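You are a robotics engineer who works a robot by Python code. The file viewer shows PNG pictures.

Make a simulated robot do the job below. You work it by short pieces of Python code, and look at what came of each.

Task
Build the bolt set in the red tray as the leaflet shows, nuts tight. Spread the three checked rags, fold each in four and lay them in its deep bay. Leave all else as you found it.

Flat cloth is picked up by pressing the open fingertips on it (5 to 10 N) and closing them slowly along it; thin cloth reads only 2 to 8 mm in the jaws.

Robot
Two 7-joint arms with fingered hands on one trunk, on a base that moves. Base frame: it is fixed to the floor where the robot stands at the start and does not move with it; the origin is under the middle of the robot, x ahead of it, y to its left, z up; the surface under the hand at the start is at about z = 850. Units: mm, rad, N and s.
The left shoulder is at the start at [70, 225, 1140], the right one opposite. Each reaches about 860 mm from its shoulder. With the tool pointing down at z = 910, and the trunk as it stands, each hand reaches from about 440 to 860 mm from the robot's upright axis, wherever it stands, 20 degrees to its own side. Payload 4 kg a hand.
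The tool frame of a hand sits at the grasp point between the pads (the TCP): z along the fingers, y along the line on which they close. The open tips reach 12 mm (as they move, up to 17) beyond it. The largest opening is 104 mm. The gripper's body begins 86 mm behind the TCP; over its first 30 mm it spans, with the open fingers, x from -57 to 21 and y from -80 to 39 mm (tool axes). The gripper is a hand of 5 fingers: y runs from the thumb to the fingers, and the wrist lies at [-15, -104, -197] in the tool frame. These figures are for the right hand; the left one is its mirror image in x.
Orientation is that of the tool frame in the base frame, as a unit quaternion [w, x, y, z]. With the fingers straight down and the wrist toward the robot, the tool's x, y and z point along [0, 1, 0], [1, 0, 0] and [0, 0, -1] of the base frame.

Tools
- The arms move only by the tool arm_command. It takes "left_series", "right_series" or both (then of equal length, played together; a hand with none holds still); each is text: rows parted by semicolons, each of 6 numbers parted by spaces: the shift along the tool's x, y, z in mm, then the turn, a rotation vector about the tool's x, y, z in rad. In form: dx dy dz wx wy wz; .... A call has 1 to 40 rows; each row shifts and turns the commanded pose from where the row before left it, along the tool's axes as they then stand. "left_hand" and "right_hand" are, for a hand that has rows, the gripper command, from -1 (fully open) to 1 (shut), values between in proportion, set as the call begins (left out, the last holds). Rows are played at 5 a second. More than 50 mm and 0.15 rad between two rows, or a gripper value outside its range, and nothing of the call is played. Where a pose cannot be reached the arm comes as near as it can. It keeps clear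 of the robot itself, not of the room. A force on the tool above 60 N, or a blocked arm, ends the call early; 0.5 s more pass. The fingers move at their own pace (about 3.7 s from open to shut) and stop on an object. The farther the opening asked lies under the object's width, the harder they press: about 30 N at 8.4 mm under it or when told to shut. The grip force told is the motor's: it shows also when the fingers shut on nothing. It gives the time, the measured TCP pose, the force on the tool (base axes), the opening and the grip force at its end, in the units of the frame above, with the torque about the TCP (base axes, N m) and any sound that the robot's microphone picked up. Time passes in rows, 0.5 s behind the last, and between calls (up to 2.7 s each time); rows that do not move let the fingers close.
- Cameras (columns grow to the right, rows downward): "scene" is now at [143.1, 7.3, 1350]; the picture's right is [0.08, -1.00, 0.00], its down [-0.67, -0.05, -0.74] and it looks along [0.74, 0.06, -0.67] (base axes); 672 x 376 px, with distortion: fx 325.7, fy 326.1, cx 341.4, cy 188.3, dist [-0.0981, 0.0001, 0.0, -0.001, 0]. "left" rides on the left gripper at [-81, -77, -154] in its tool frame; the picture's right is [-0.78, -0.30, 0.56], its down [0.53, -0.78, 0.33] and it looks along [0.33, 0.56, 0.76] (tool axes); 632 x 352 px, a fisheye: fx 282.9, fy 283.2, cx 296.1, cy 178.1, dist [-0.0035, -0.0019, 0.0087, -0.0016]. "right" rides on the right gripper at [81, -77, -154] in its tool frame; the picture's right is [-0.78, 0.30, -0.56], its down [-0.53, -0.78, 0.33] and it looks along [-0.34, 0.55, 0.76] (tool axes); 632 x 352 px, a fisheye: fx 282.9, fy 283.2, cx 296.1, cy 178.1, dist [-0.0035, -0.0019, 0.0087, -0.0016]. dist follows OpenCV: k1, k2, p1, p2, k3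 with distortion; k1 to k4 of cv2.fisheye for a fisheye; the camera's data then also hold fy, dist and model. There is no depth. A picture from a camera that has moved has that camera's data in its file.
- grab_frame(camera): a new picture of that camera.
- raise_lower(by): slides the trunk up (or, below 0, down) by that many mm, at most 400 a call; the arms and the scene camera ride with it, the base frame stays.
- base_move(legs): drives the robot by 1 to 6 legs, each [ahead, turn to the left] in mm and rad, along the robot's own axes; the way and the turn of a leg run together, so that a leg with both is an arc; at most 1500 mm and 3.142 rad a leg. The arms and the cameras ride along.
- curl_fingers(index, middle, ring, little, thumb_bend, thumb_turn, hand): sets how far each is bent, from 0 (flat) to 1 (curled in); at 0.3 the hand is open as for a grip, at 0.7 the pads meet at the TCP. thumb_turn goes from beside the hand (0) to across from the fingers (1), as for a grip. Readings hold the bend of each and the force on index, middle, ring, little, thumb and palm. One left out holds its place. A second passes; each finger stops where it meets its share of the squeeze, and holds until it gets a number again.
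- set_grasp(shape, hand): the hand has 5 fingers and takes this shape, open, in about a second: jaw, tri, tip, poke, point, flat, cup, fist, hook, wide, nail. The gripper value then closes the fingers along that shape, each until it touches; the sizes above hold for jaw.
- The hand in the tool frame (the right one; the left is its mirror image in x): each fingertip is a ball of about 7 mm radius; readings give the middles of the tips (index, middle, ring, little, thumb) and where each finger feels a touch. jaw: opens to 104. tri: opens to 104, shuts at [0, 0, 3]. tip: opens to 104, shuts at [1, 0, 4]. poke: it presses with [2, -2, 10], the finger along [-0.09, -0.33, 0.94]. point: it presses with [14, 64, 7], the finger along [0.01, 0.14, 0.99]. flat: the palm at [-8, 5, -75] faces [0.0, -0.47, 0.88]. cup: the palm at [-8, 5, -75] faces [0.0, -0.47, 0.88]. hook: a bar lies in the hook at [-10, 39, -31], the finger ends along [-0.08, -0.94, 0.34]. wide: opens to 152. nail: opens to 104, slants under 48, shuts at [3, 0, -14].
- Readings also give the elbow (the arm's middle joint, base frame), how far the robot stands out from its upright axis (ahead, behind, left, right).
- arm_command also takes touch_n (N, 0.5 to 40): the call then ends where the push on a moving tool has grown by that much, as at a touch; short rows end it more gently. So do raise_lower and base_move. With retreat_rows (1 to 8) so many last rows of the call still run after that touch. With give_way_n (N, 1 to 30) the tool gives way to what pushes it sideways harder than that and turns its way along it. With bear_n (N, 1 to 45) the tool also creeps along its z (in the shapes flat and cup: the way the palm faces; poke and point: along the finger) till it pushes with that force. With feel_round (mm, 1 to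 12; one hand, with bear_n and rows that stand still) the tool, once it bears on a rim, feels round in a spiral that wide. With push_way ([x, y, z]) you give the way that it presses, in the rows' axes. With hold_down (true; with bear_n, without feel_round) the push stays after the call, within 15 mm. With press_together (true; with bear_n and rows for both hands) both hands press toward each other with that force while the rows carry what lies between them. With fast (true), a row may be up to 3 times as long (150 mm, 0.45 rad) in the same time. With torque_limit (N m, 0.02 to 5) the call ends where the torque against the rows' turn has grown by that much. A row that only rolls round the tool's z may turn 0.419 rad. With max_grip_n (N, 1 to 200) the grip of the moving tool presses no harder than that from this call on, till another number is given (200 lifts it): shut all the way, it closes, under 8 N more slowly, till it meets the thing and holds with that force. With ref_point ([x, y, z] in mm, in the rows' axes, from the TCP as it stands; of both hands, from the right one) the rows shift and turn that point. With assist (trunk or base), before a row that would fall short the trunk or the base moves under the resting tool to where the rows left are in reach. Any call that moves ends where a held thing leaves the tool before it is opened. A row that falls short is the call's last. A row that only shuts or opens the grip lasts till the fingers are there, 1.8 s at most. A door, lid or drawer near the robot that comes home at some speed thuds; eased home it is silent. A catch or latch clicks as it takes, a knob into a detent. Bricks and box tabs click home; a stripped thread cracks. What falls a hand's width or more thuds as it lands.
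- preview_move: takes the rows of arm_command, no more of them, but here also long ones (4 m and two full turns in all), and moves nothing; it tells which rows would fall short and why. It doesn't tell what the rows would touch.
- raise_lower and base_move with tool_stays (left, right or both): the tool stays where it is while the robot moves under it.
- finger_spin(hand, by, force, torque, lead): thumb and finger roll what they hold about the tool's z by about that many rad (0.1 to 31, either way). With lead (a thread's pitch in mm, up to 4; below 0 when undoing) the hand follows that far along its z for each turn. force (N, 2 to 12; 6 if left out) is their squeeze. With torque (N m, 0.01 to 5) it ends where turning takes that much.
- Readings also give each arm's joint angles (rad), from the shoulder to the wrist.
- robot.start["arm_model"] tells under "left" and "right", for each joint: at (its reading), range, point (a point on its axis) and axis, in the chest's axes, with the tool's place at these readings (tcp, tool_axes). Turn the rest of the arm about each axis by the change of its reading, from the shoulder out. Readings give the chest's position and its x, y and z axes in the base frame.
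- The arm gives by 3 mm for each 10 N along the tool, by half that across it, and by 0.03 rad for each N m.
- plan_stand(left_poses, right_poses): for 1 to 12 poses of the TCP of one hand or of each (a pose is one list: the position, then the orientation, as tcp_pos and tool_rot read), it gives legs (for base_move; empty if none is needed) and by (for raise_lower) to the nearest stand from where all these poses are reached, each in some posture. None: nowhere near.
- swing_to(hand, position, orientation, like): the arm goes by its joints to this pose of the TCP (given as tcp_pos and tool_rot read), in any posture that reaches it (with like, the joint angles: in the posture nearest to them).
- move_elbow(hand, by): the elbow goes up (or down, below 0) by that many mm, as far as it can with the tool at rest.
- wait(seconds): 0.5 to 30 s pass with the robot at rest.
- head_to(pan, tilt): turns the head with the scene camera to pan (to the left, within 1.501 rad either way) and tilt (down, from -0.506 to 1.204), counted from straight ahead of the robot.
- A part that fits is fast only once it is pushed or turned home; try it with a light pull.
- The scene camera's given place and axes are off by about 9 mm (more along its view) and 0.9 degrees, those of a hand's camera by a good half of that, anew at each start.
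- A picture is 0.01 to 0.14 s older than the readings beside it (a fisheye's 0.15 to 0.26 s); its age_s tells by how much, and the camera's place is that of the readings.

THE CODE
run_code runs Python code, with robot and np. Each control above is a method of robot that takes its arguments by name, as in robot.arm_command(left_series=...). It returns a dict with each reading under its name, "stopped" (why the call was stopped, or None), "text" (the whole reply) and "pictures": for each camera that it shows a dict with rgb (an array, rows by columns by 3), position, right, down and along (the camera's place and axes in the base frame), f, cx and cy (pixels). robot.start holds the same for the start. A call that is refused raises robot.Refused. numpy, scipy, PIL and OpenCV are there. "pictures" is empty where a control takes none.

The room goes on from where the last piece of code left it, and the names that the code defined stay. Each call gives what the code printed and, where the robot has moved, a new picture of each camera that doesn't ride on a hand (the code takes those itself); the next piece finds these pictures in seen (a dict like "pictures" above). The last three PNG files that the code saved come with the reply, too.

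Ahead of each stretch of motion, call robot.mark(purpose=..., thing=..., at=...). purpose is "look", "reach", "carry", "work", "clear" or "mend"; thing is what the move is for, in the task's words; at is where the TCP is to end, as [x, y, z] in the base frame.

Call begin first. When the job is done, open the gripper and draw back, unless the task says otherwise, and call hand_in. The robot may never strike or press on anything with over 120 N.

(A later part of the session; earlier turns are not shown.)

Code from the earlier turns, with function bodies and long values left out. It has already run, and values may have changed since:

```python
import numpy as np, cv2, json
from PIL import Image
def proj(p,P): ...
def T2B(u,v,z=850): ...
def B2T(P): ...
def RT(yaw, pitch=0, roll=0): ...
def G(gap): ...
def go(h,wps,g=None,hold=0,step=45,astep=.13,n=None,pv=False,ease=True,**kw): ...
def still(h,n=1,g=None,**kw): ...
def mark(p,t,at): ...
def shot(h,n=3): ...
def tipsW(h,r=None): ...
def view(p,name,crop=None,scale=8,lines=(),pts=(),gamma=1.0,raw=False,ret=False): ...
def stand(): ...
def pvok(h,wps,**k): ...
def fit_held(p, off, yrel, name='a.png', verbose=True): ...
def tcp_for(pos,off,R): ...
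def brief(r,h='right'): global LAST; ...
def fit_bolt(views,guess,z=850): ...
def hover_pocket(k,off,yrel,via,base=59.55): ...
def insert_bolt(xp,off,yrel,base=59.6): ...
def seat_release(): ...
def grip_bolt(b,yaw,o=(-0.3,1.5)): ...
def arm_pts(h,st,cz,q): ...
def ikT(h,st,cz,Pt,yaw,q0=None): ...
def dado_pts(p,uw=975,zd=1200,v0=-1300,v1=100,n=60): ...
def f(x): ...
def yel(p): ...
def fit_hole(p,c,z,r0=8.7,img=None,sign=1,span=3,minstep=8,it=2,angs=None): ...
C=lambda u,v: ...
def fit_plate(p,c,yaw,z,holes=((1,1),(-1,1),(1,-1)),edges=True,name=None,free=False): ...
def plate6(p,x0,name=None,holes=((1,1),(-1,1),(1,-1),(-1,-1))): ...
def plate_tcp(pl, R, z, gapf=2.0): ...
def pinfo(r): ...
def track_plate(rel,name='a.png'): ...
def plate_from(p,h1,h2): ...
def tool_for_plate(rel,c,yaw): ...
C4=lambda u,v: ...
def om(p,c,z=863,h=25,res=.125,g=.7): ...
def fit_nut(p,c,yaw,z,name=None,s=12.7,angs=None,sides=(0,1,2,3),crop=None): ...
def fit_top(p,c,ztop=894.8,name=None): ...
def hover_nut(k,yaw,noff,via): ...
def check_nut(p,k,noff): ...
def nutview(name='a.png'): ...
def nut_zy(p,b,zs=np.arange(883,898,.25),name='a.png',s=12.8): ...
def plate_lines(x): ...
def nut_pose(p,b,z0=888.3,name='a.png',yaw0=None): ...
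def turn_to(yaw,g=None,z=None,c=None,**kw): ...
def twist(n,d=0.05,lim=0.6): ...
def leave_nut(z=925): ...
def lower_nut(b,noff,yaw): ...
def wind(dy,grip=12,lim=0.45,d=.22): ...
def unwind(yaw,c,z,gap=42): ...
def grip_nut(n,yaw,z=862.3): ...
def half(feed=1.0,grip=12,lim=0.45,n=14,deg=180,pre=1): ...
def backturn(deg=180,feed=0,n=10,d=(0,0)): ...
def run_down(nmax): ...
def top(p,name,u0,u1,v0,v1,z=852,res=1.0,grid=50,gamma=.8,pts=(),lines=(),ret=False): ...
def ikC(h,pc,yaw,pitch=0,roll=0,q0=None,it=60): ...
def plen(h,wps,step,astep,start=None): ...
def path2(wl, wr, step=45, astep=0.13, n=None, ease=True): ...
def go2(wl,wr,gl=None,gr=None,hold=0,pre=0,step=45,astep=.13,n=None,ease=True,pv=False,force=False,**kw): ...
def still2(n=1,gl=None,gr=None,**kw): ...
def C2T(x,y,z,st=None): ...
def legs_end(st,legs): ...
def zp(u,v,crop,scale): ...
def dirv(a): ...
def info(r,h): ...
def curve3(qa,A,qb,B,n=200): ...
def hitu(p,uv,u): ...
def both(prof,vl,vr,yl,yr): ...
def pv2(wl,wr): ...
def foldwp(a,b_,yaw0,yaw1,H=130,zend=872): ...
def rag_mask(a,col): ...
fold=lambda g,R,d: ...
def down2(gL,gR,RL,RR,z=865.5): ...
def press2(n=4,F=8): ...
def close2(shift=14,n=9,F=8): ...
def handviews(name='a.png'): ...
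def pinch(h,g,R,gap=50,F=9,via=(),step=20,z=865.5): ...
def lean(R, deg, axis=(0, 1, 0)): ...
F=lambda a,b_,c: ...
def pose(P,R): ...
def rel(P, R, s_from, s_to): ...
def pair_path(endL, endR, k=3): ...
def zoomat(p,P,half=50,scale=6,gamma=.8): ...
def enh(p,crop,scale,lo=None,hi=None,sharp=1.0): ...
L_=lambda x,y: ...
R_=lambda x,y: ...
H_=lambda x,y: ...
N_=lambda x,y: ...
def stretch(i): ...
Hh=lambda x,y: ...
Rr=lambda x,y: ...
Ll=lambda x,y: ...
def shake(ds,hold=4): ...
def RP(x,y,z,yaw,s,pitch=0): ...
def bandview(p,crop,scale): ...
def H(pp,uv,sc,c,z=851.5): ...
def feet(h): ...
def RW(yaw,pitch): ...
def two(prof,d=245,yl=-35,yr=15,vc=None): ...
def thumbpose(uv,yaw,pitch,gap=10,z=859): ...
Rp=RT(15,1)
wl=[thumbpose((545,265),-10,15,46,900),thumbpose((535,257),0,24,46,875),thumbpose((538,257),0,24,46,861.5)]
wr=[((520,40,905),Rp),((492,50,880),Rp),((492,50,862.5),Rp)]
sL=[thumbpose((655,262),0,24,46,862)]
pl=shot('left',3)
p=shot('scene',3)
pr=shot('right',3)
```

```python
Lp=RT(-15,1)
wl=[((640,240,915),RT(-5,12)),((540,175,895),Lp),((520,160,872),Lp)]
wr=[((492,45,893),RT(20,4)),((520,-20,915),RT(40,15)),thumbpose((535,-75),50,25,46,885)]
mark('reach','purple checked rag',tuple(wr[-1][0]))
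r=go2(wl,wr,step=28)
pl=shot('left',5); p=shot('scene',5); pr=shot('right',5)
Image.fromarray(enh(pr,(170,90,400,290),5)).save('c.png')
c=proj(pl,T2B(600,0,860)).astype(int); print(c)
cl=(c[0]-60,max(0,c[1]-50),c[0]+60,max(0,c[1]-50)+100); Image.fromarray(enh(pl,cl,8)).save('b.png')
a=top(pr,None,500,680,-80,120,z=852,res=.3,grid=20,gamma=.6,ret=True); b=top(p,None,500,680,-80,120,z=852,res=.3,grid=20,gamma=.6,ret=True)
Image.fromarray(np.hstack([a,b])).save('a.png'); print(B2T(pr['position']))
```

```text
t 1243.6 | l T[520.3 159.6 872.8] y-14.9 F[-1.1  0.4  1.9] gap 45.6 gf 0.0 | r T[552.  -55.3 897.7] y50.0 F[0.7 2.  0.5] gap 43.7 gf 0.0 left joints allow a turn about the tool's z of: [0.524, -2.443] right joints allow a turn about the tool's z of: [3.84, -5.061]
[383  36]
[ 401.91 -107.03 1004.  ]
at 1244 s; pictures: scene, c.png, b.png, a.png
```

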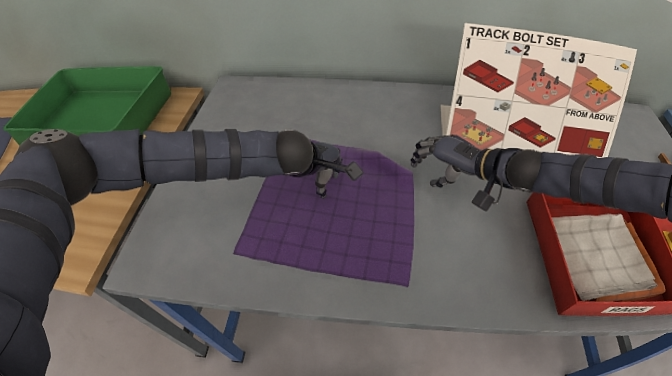

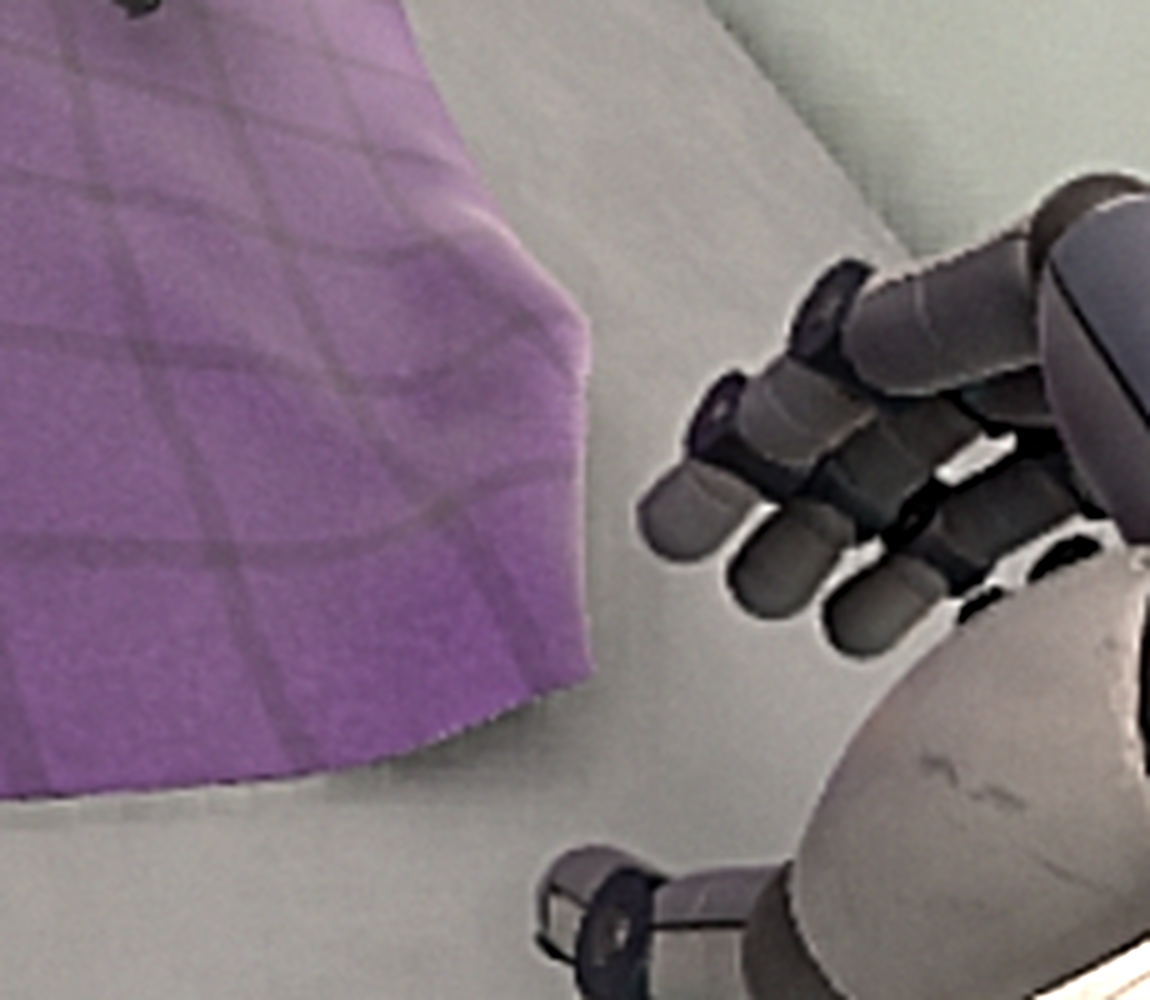

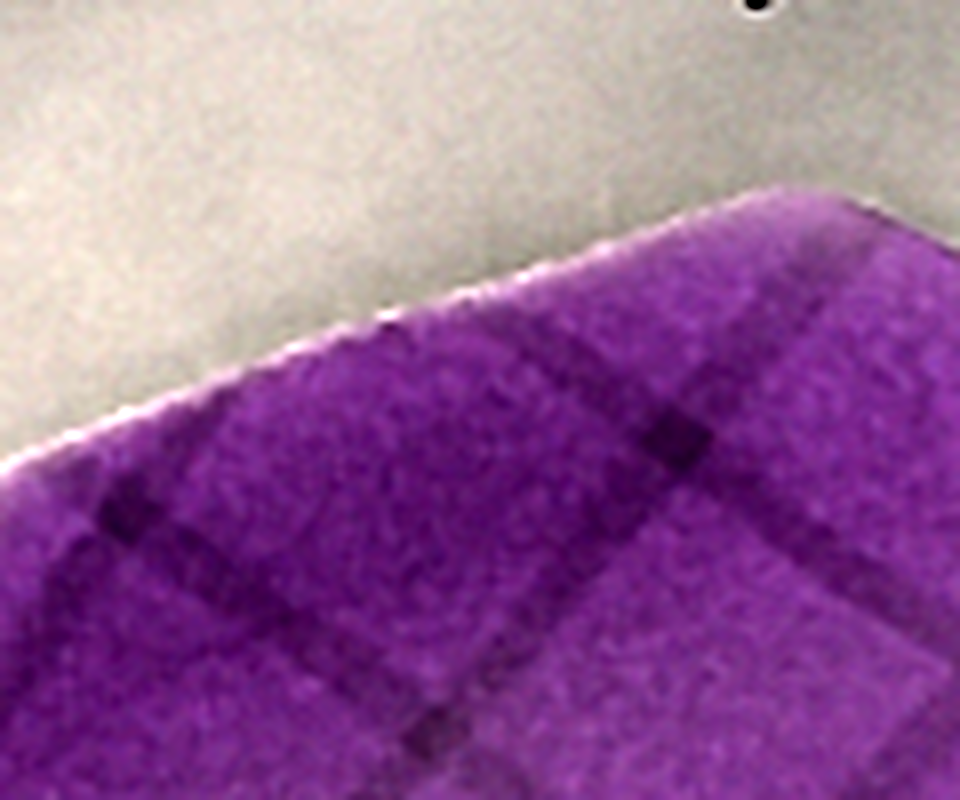

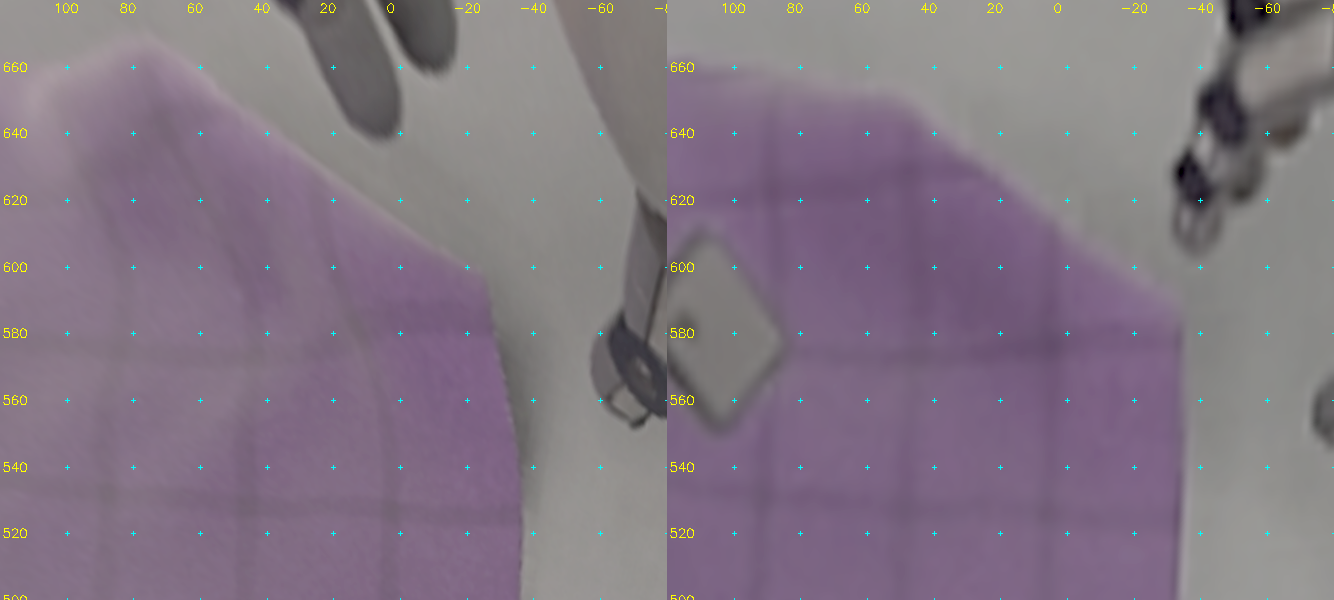

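```python
Y,Pp,Gp=68,30,58
wr=[thumbpose((556,-58),62,29,Gp,868),thumbpose((562,-48),Y,Pp,Gp,858.3),thumbpose((567,-32),Y,Pp,Gp,858.3),thumbpose((572,-16),Y,Pp,Gp,860)]
wl=[((520,160,866),Lp)]+[((520,160,861.3),Lp)]*3
print(go2(wl+wl[-1:],wr+[thumbpose((660,-22),50,Pp,Gp,880)],pv=True))
mark('work','purple checked rag',tuple(wr[-1][0]))
r=go2(wl[:2],wr[:2],gr=G(Gp),step=14)
print(np.round([B2T(x) for x in tipsW('right')],1).tolist())
r=go('right',wr[2:],step=8)
pr=shot('right',4); p=shot('scene',4)
Image.fromarray(enh(pr,(150,110,380,330),5)).save('c.png')
Image.fromarray(enh(p,(350,120,480,210),8)).save('a.png')
```

```text
True
t 1245.1 | l T[519.7 159.6 862.6] y-14.9 F[-0.6  0.8  4.2] gap 45.7 gf 0.2 | r T[573.2 -20.4 880.5] y68.1 F[0.4 0.5 4.8] gap 56.3 gf 0.0 left joints allow a turn about the tool's z of: [0.524, -2.269] right joints allow a turn about the tool's z of: [3.665, -0.698]
[[580.1, 12.3, 894.7], [595.8, 6.8, 895.8], [610.7, -1.4, 898.5], [623.9, -11.4, 910.3], [561.9, -48.4, 859.7]]
t 1246.6 | r T[583.3  12.7 881.3] y68.1 F[0.2 0.  5.2] gap 58.0 gf 0.1 right joints allow a turn about the tool's z of: [3.491, -0.524]
at 1247 s; pictures: scene, c.png, a.png
```

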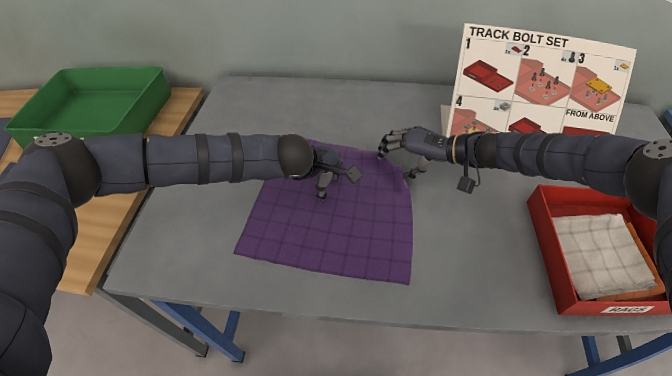

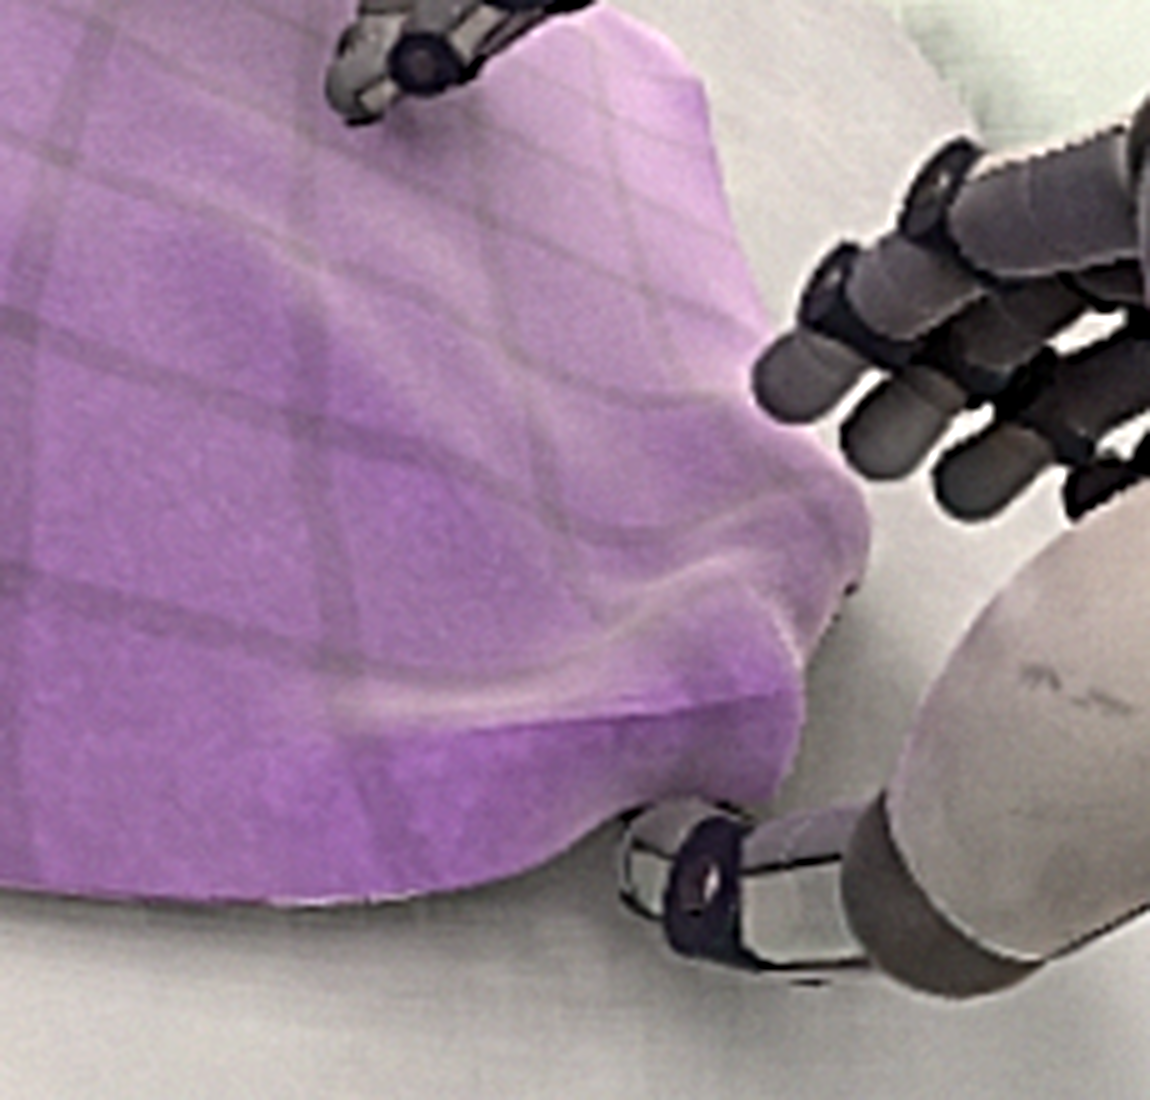

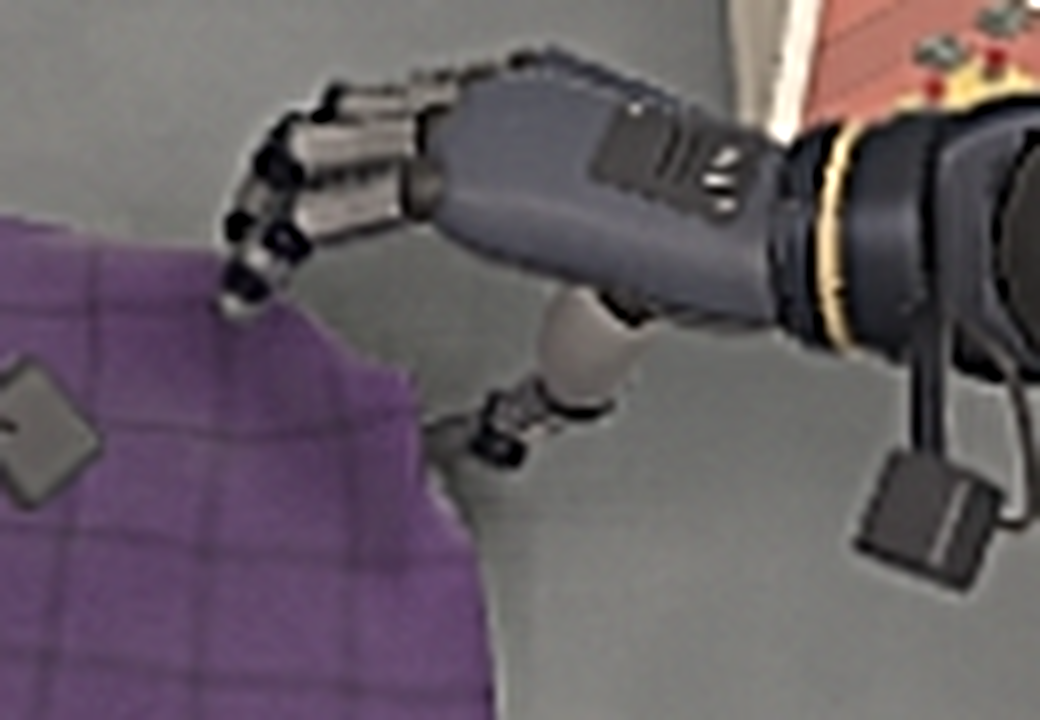

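```python
wr=[thumbpose((566,-16),78,18,46,862),thumbpose((561,-15),86,5,36,862)]
print(pvok('right',wr))
mark('mend','purple checked rag',tuple(wr[-1][0]))
r=go('right',wr,g=G(36),n=5,hold=1)
print(np.round([B2T(x) for x in tipsW('right')],1).tolist())
pr=shot('right',4); p=shot('scene',4)
Image.fromarray(enh(pr,(150,110,380,330),5)).save('c.png')
Image.fromarray(enh(p,(350,120,480,210),8)).save('a.png')
```

```text
True
t 1248.4 | r T[562.6   9.8 865.3] y85.6 F[1.3 2.7 1.2] gap 28.6 gf 0.6 right joints allow a turn about the tool's z of: [0.698, -0.175]
[[557.5, 30.4, 862.9], [576.3, 34.1, 864.1], [591.2, 26.0, 866.7], [606.8, 24.9, 879.4], [562.0, -8.4, 861.4]]
at 1248 s; pictures: scene, c.png, a.png
```

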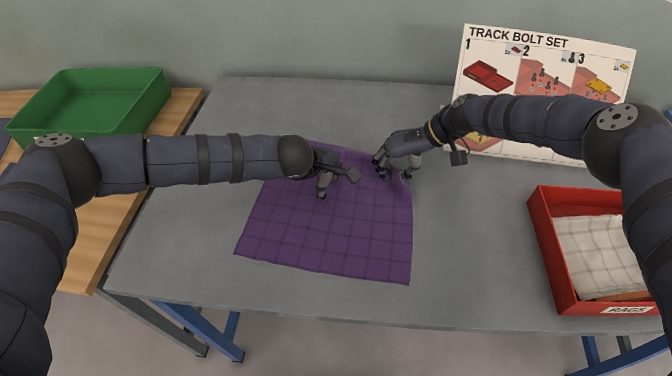

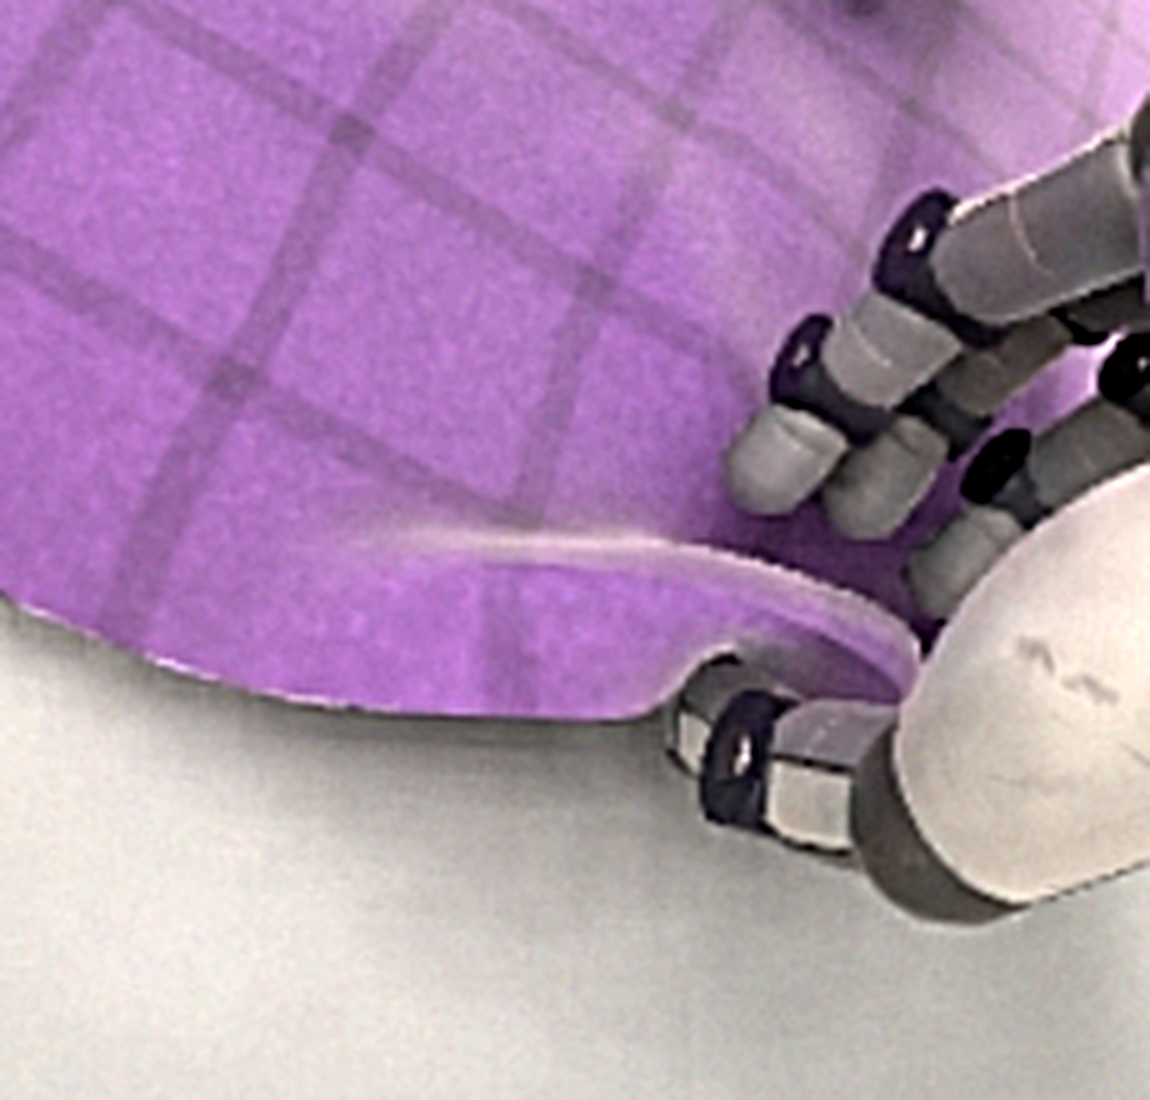

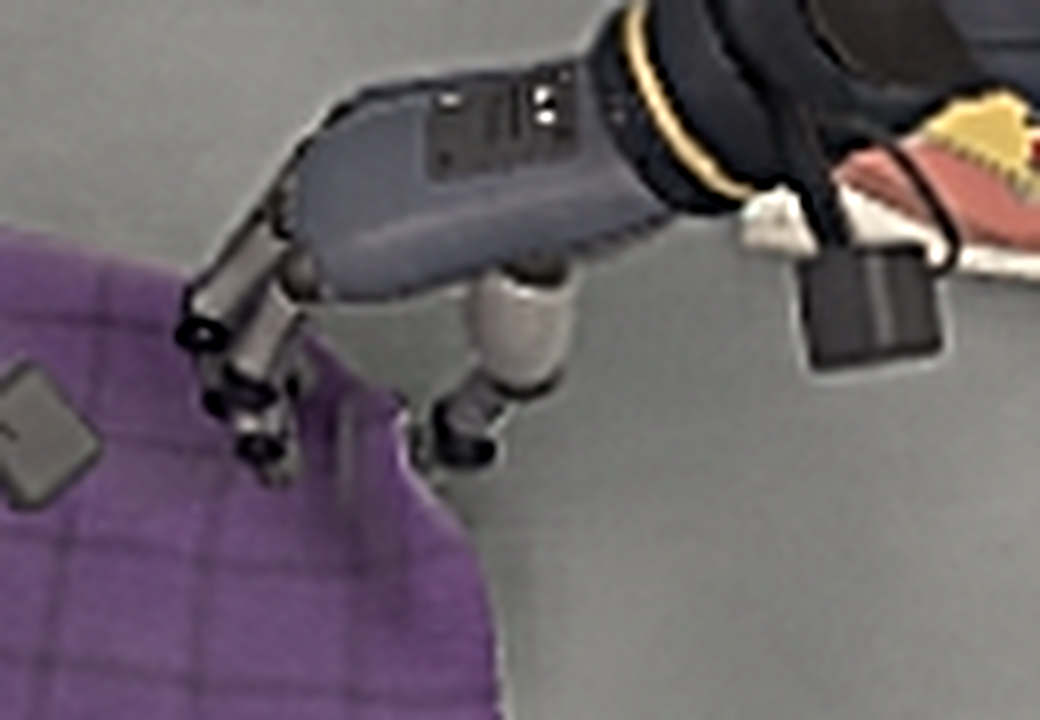

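```python
r=still('right',7,g=1,max_grip_n=7)
R0=RT(85,3)
r=go('right',[((560,18,895),R0),((556,32,940),R0)],g=1,step=15,hold=2,max_grip_n=12)
pr=shot('right',4); p=shot('scene',4); pl=shot('left',4)
Image.fromarray(enh(pr,(130,110,380,350),4.5)).save('c.png')
Image.fromarray(enh(p,(330,90,480,230),7)).save('a.png')
Image.fromarray(enh(pl,(280,0,520,170),4.5)).save('b.png')
```

```text
t 1250.0 | r T[562.8   9.8 865.3] y85.6 F[1.1 2.8 1.3] gap 17.2 gf 7.0 right joints allow a turn about the tool's z of: [0.698, -0.175]
t 1252.1 | r T[555.7  32.1 939.7] y85.1 F[ 0.   1.4 -1.5] gap 10.5 gf 11.5 right joints allow a turn about the tool's z of: [0.524, -0.524]
at 1252 s; pictures: scene, c.png, a.png, b.png
```

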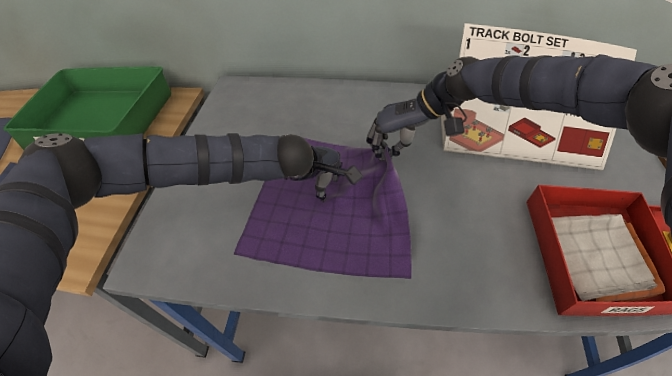

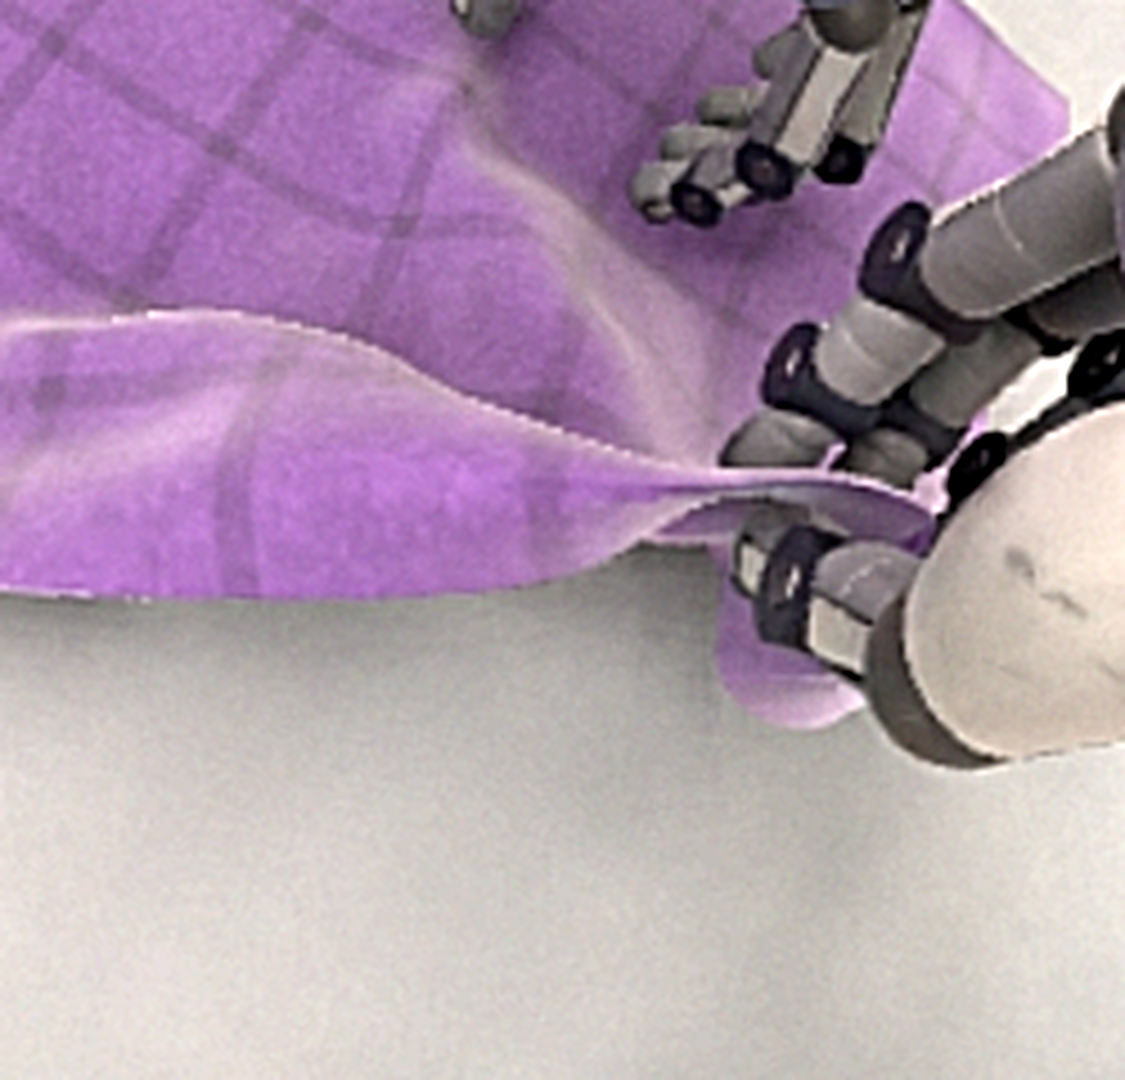

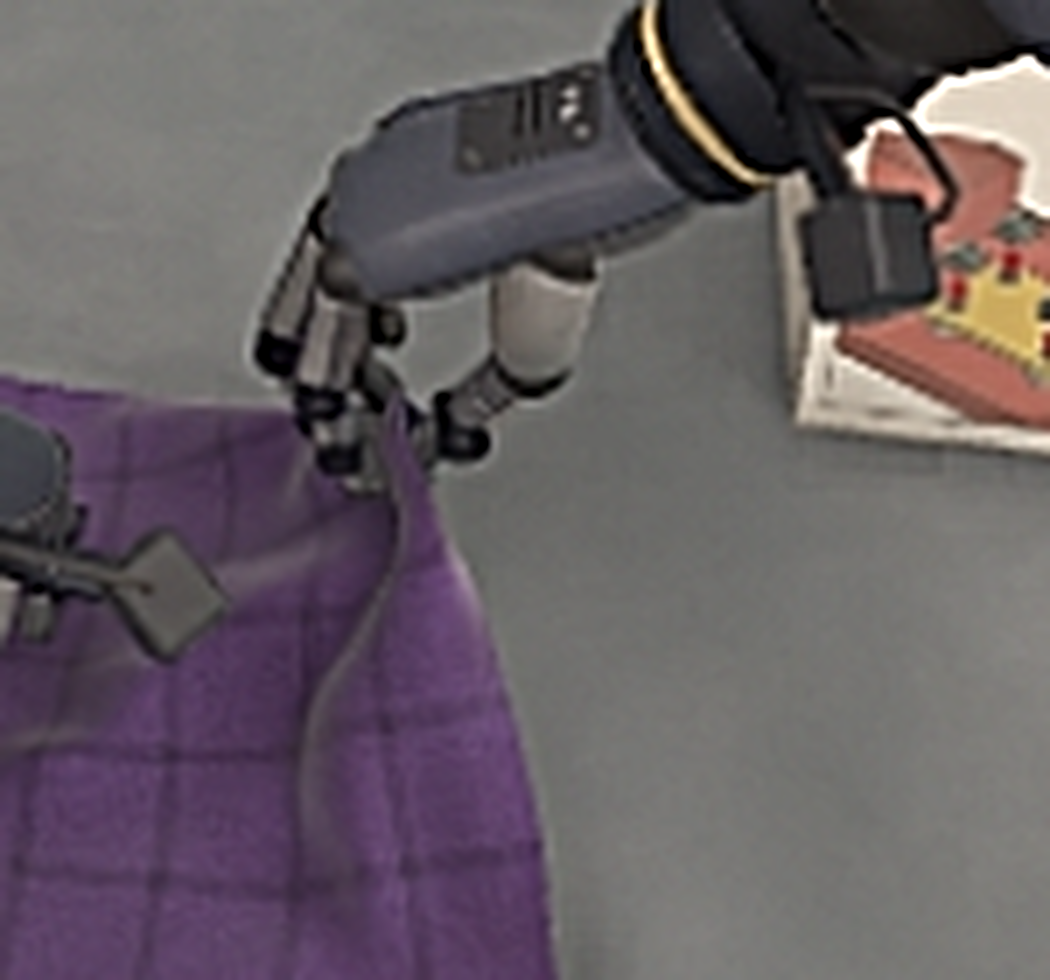

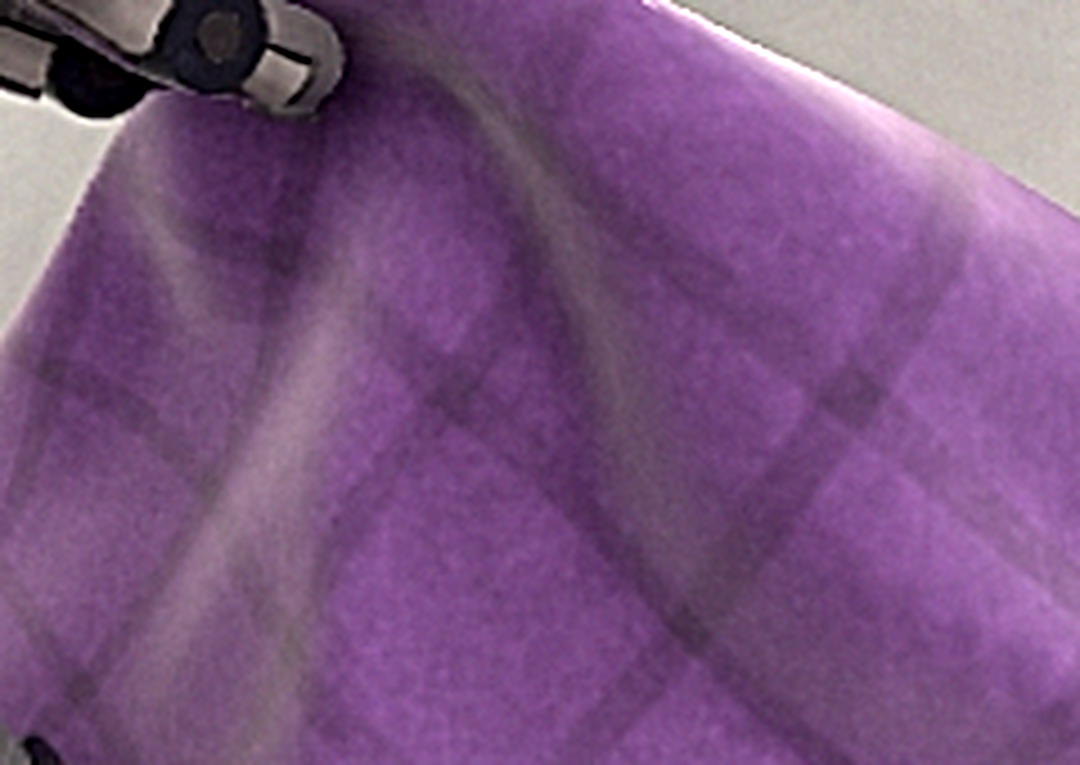

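```python
r=go('right',[((562,22,918),R0),((548,22,898),R0),((528,22,880),R0)],step=10,hold=1)
pr=shot('right',4); p=shot('scene',4); pl=shot('left',4)
Image.fromarray(enh(pr,(130,110,380,350),4.5)).save('c.png')
Image.fromarray(enh(p,(330,90,480,230),7)).save('a.png')
Image.fromarray(enh(pl,(280,0,520,170),4.5)).save('b.png')
```

```text
t 1254.5 | r T[528.3  22.1 880.3] y85.1 F[1.7 1.6 1. ] gap 10.5 gf 11.8 right joints allow a turn about the tool's z of: [0.524, -0.698]
at 1254 s; pictures: scene, c.png, a.png, b.png
```

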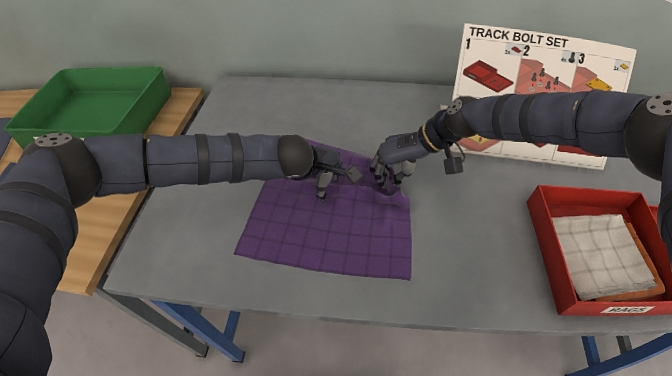

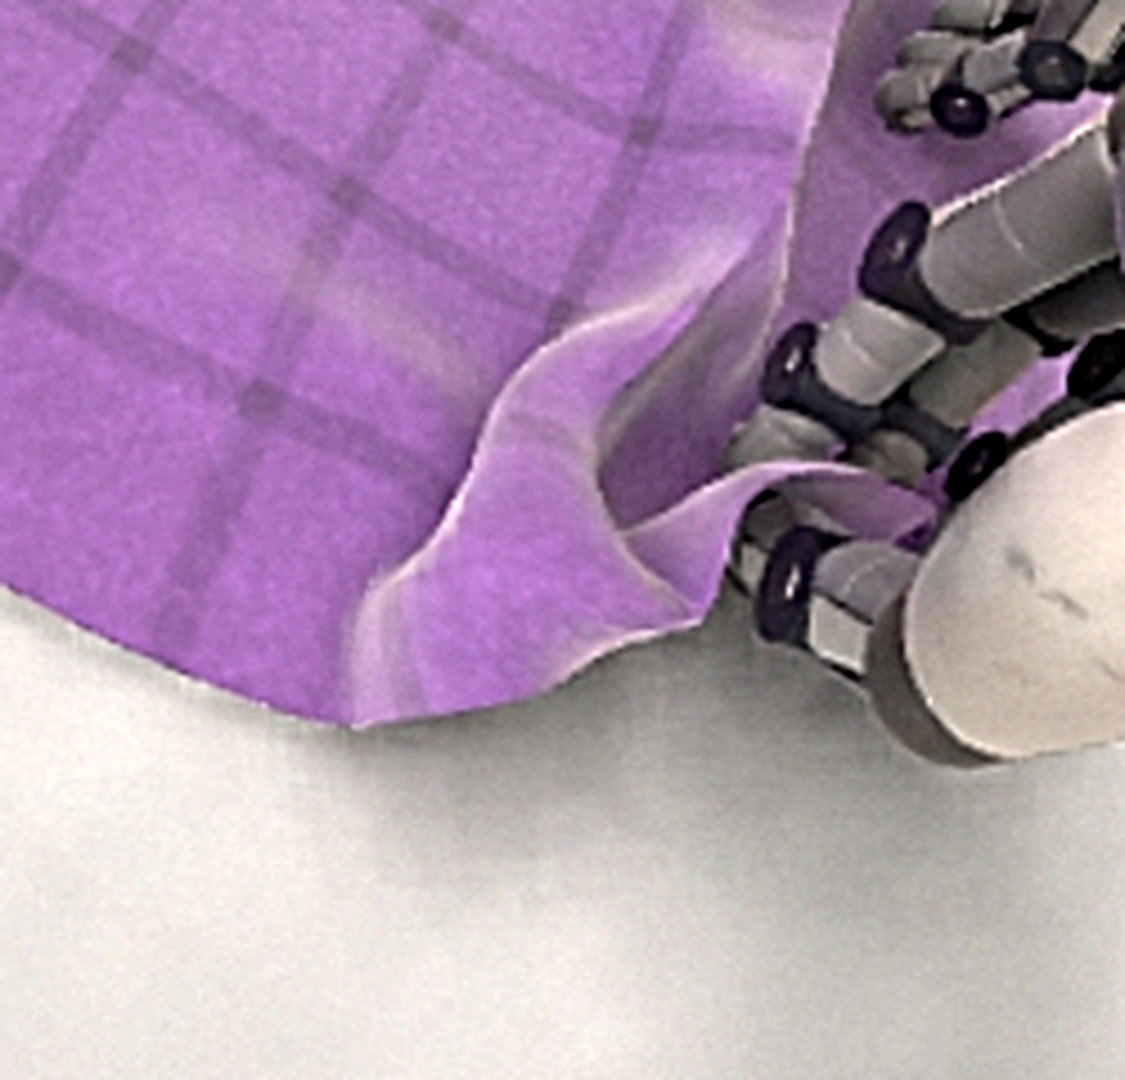

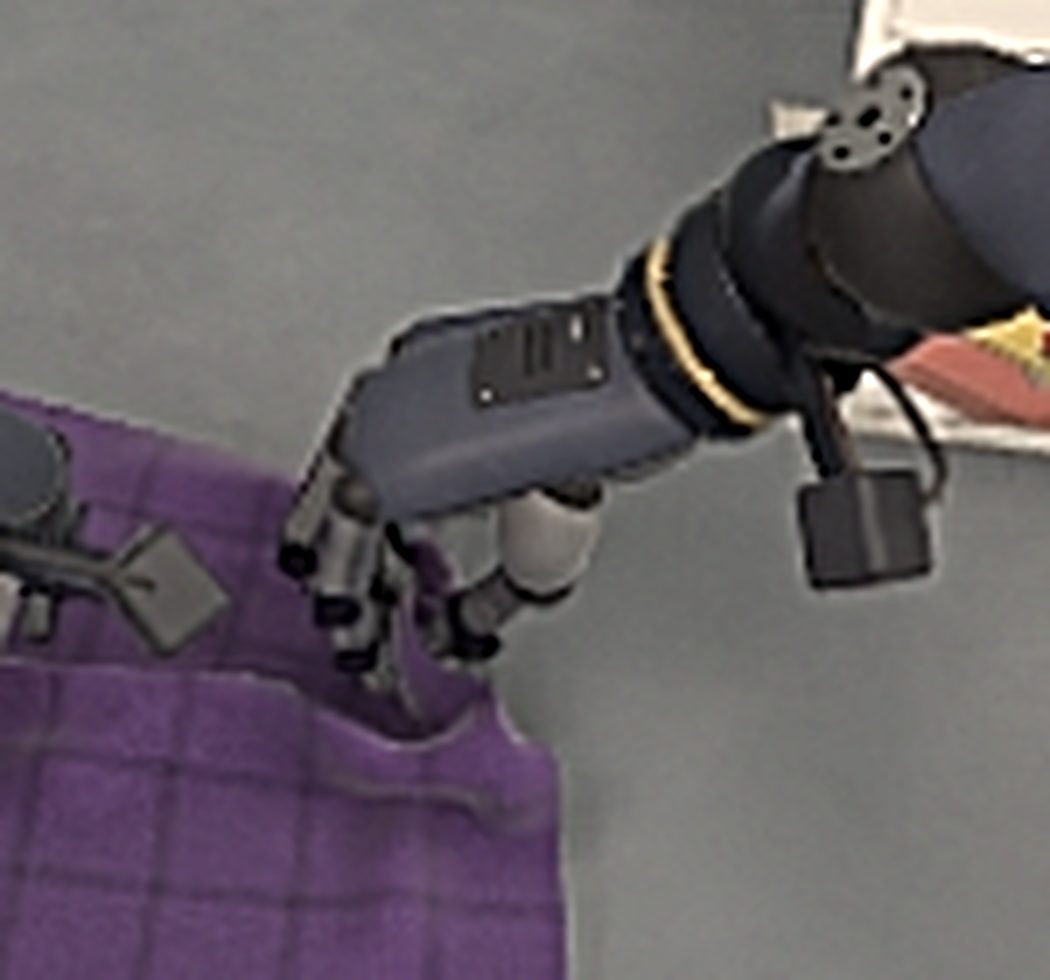

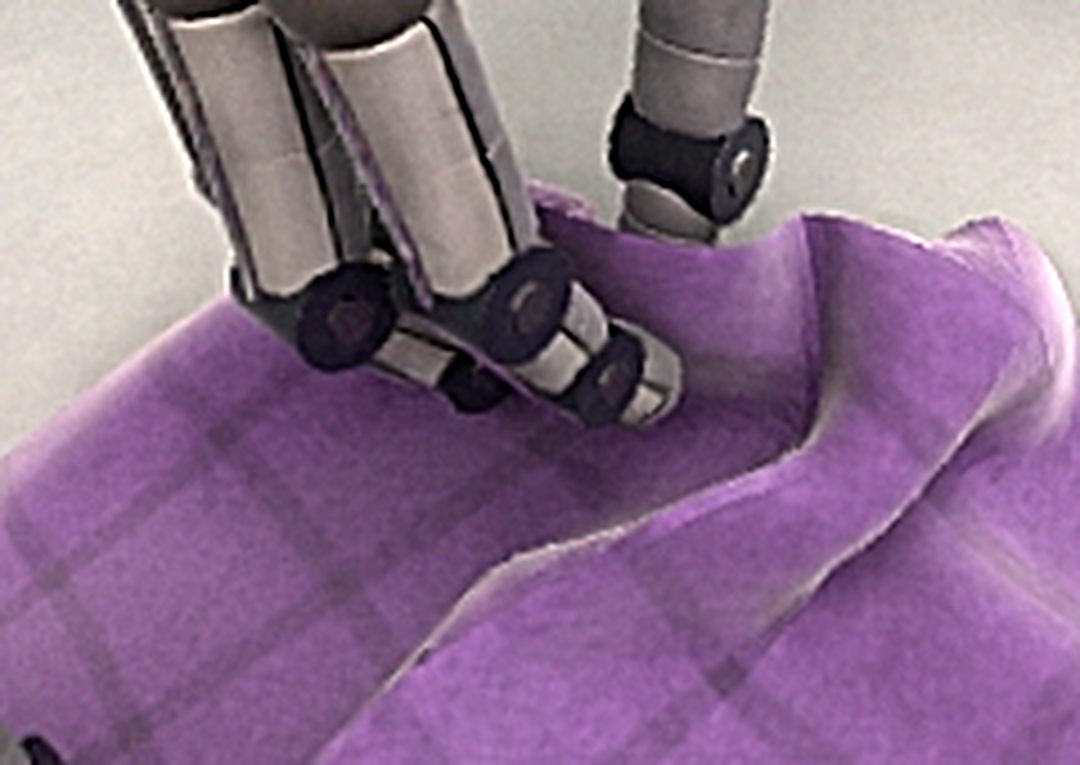

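```python
r=still('right',3,g=G(36))
r=go('right',[((536,14,895),R0),((560,-12,935),RT(50,5))],step=18)
pr=shot('right',4); p=shot('scene',4); pl=shot('left',4)
Image.fromarray(enh(pr,(130,90,380,330),4.5)).save('c.png')
top(p,'a.png',250,720,-100,380,z=853,res=.5,gamma=.65)
Image.fromarray(enh(pl,(280,0,520,170),4.5)).save('b.png')
```

```text
t 1256.0 | r T[528.4  22.2 880.4] y85.1 F[1.6 1.5 1. ] gap 36.6 gf 0.0 right joints allow a turn about the tool's z of: [0.524, -0.698]
t 1258.5 | r T[559.1 -11.2 934. ] y49.7 F[2.2 1.2 0.1] gap 36.6 gf 0.1 right joints allow a turn about the tool's z of: [0.0, -1.222]
at 1259 s; pictures: scene, c.png, a.png, b.png
```

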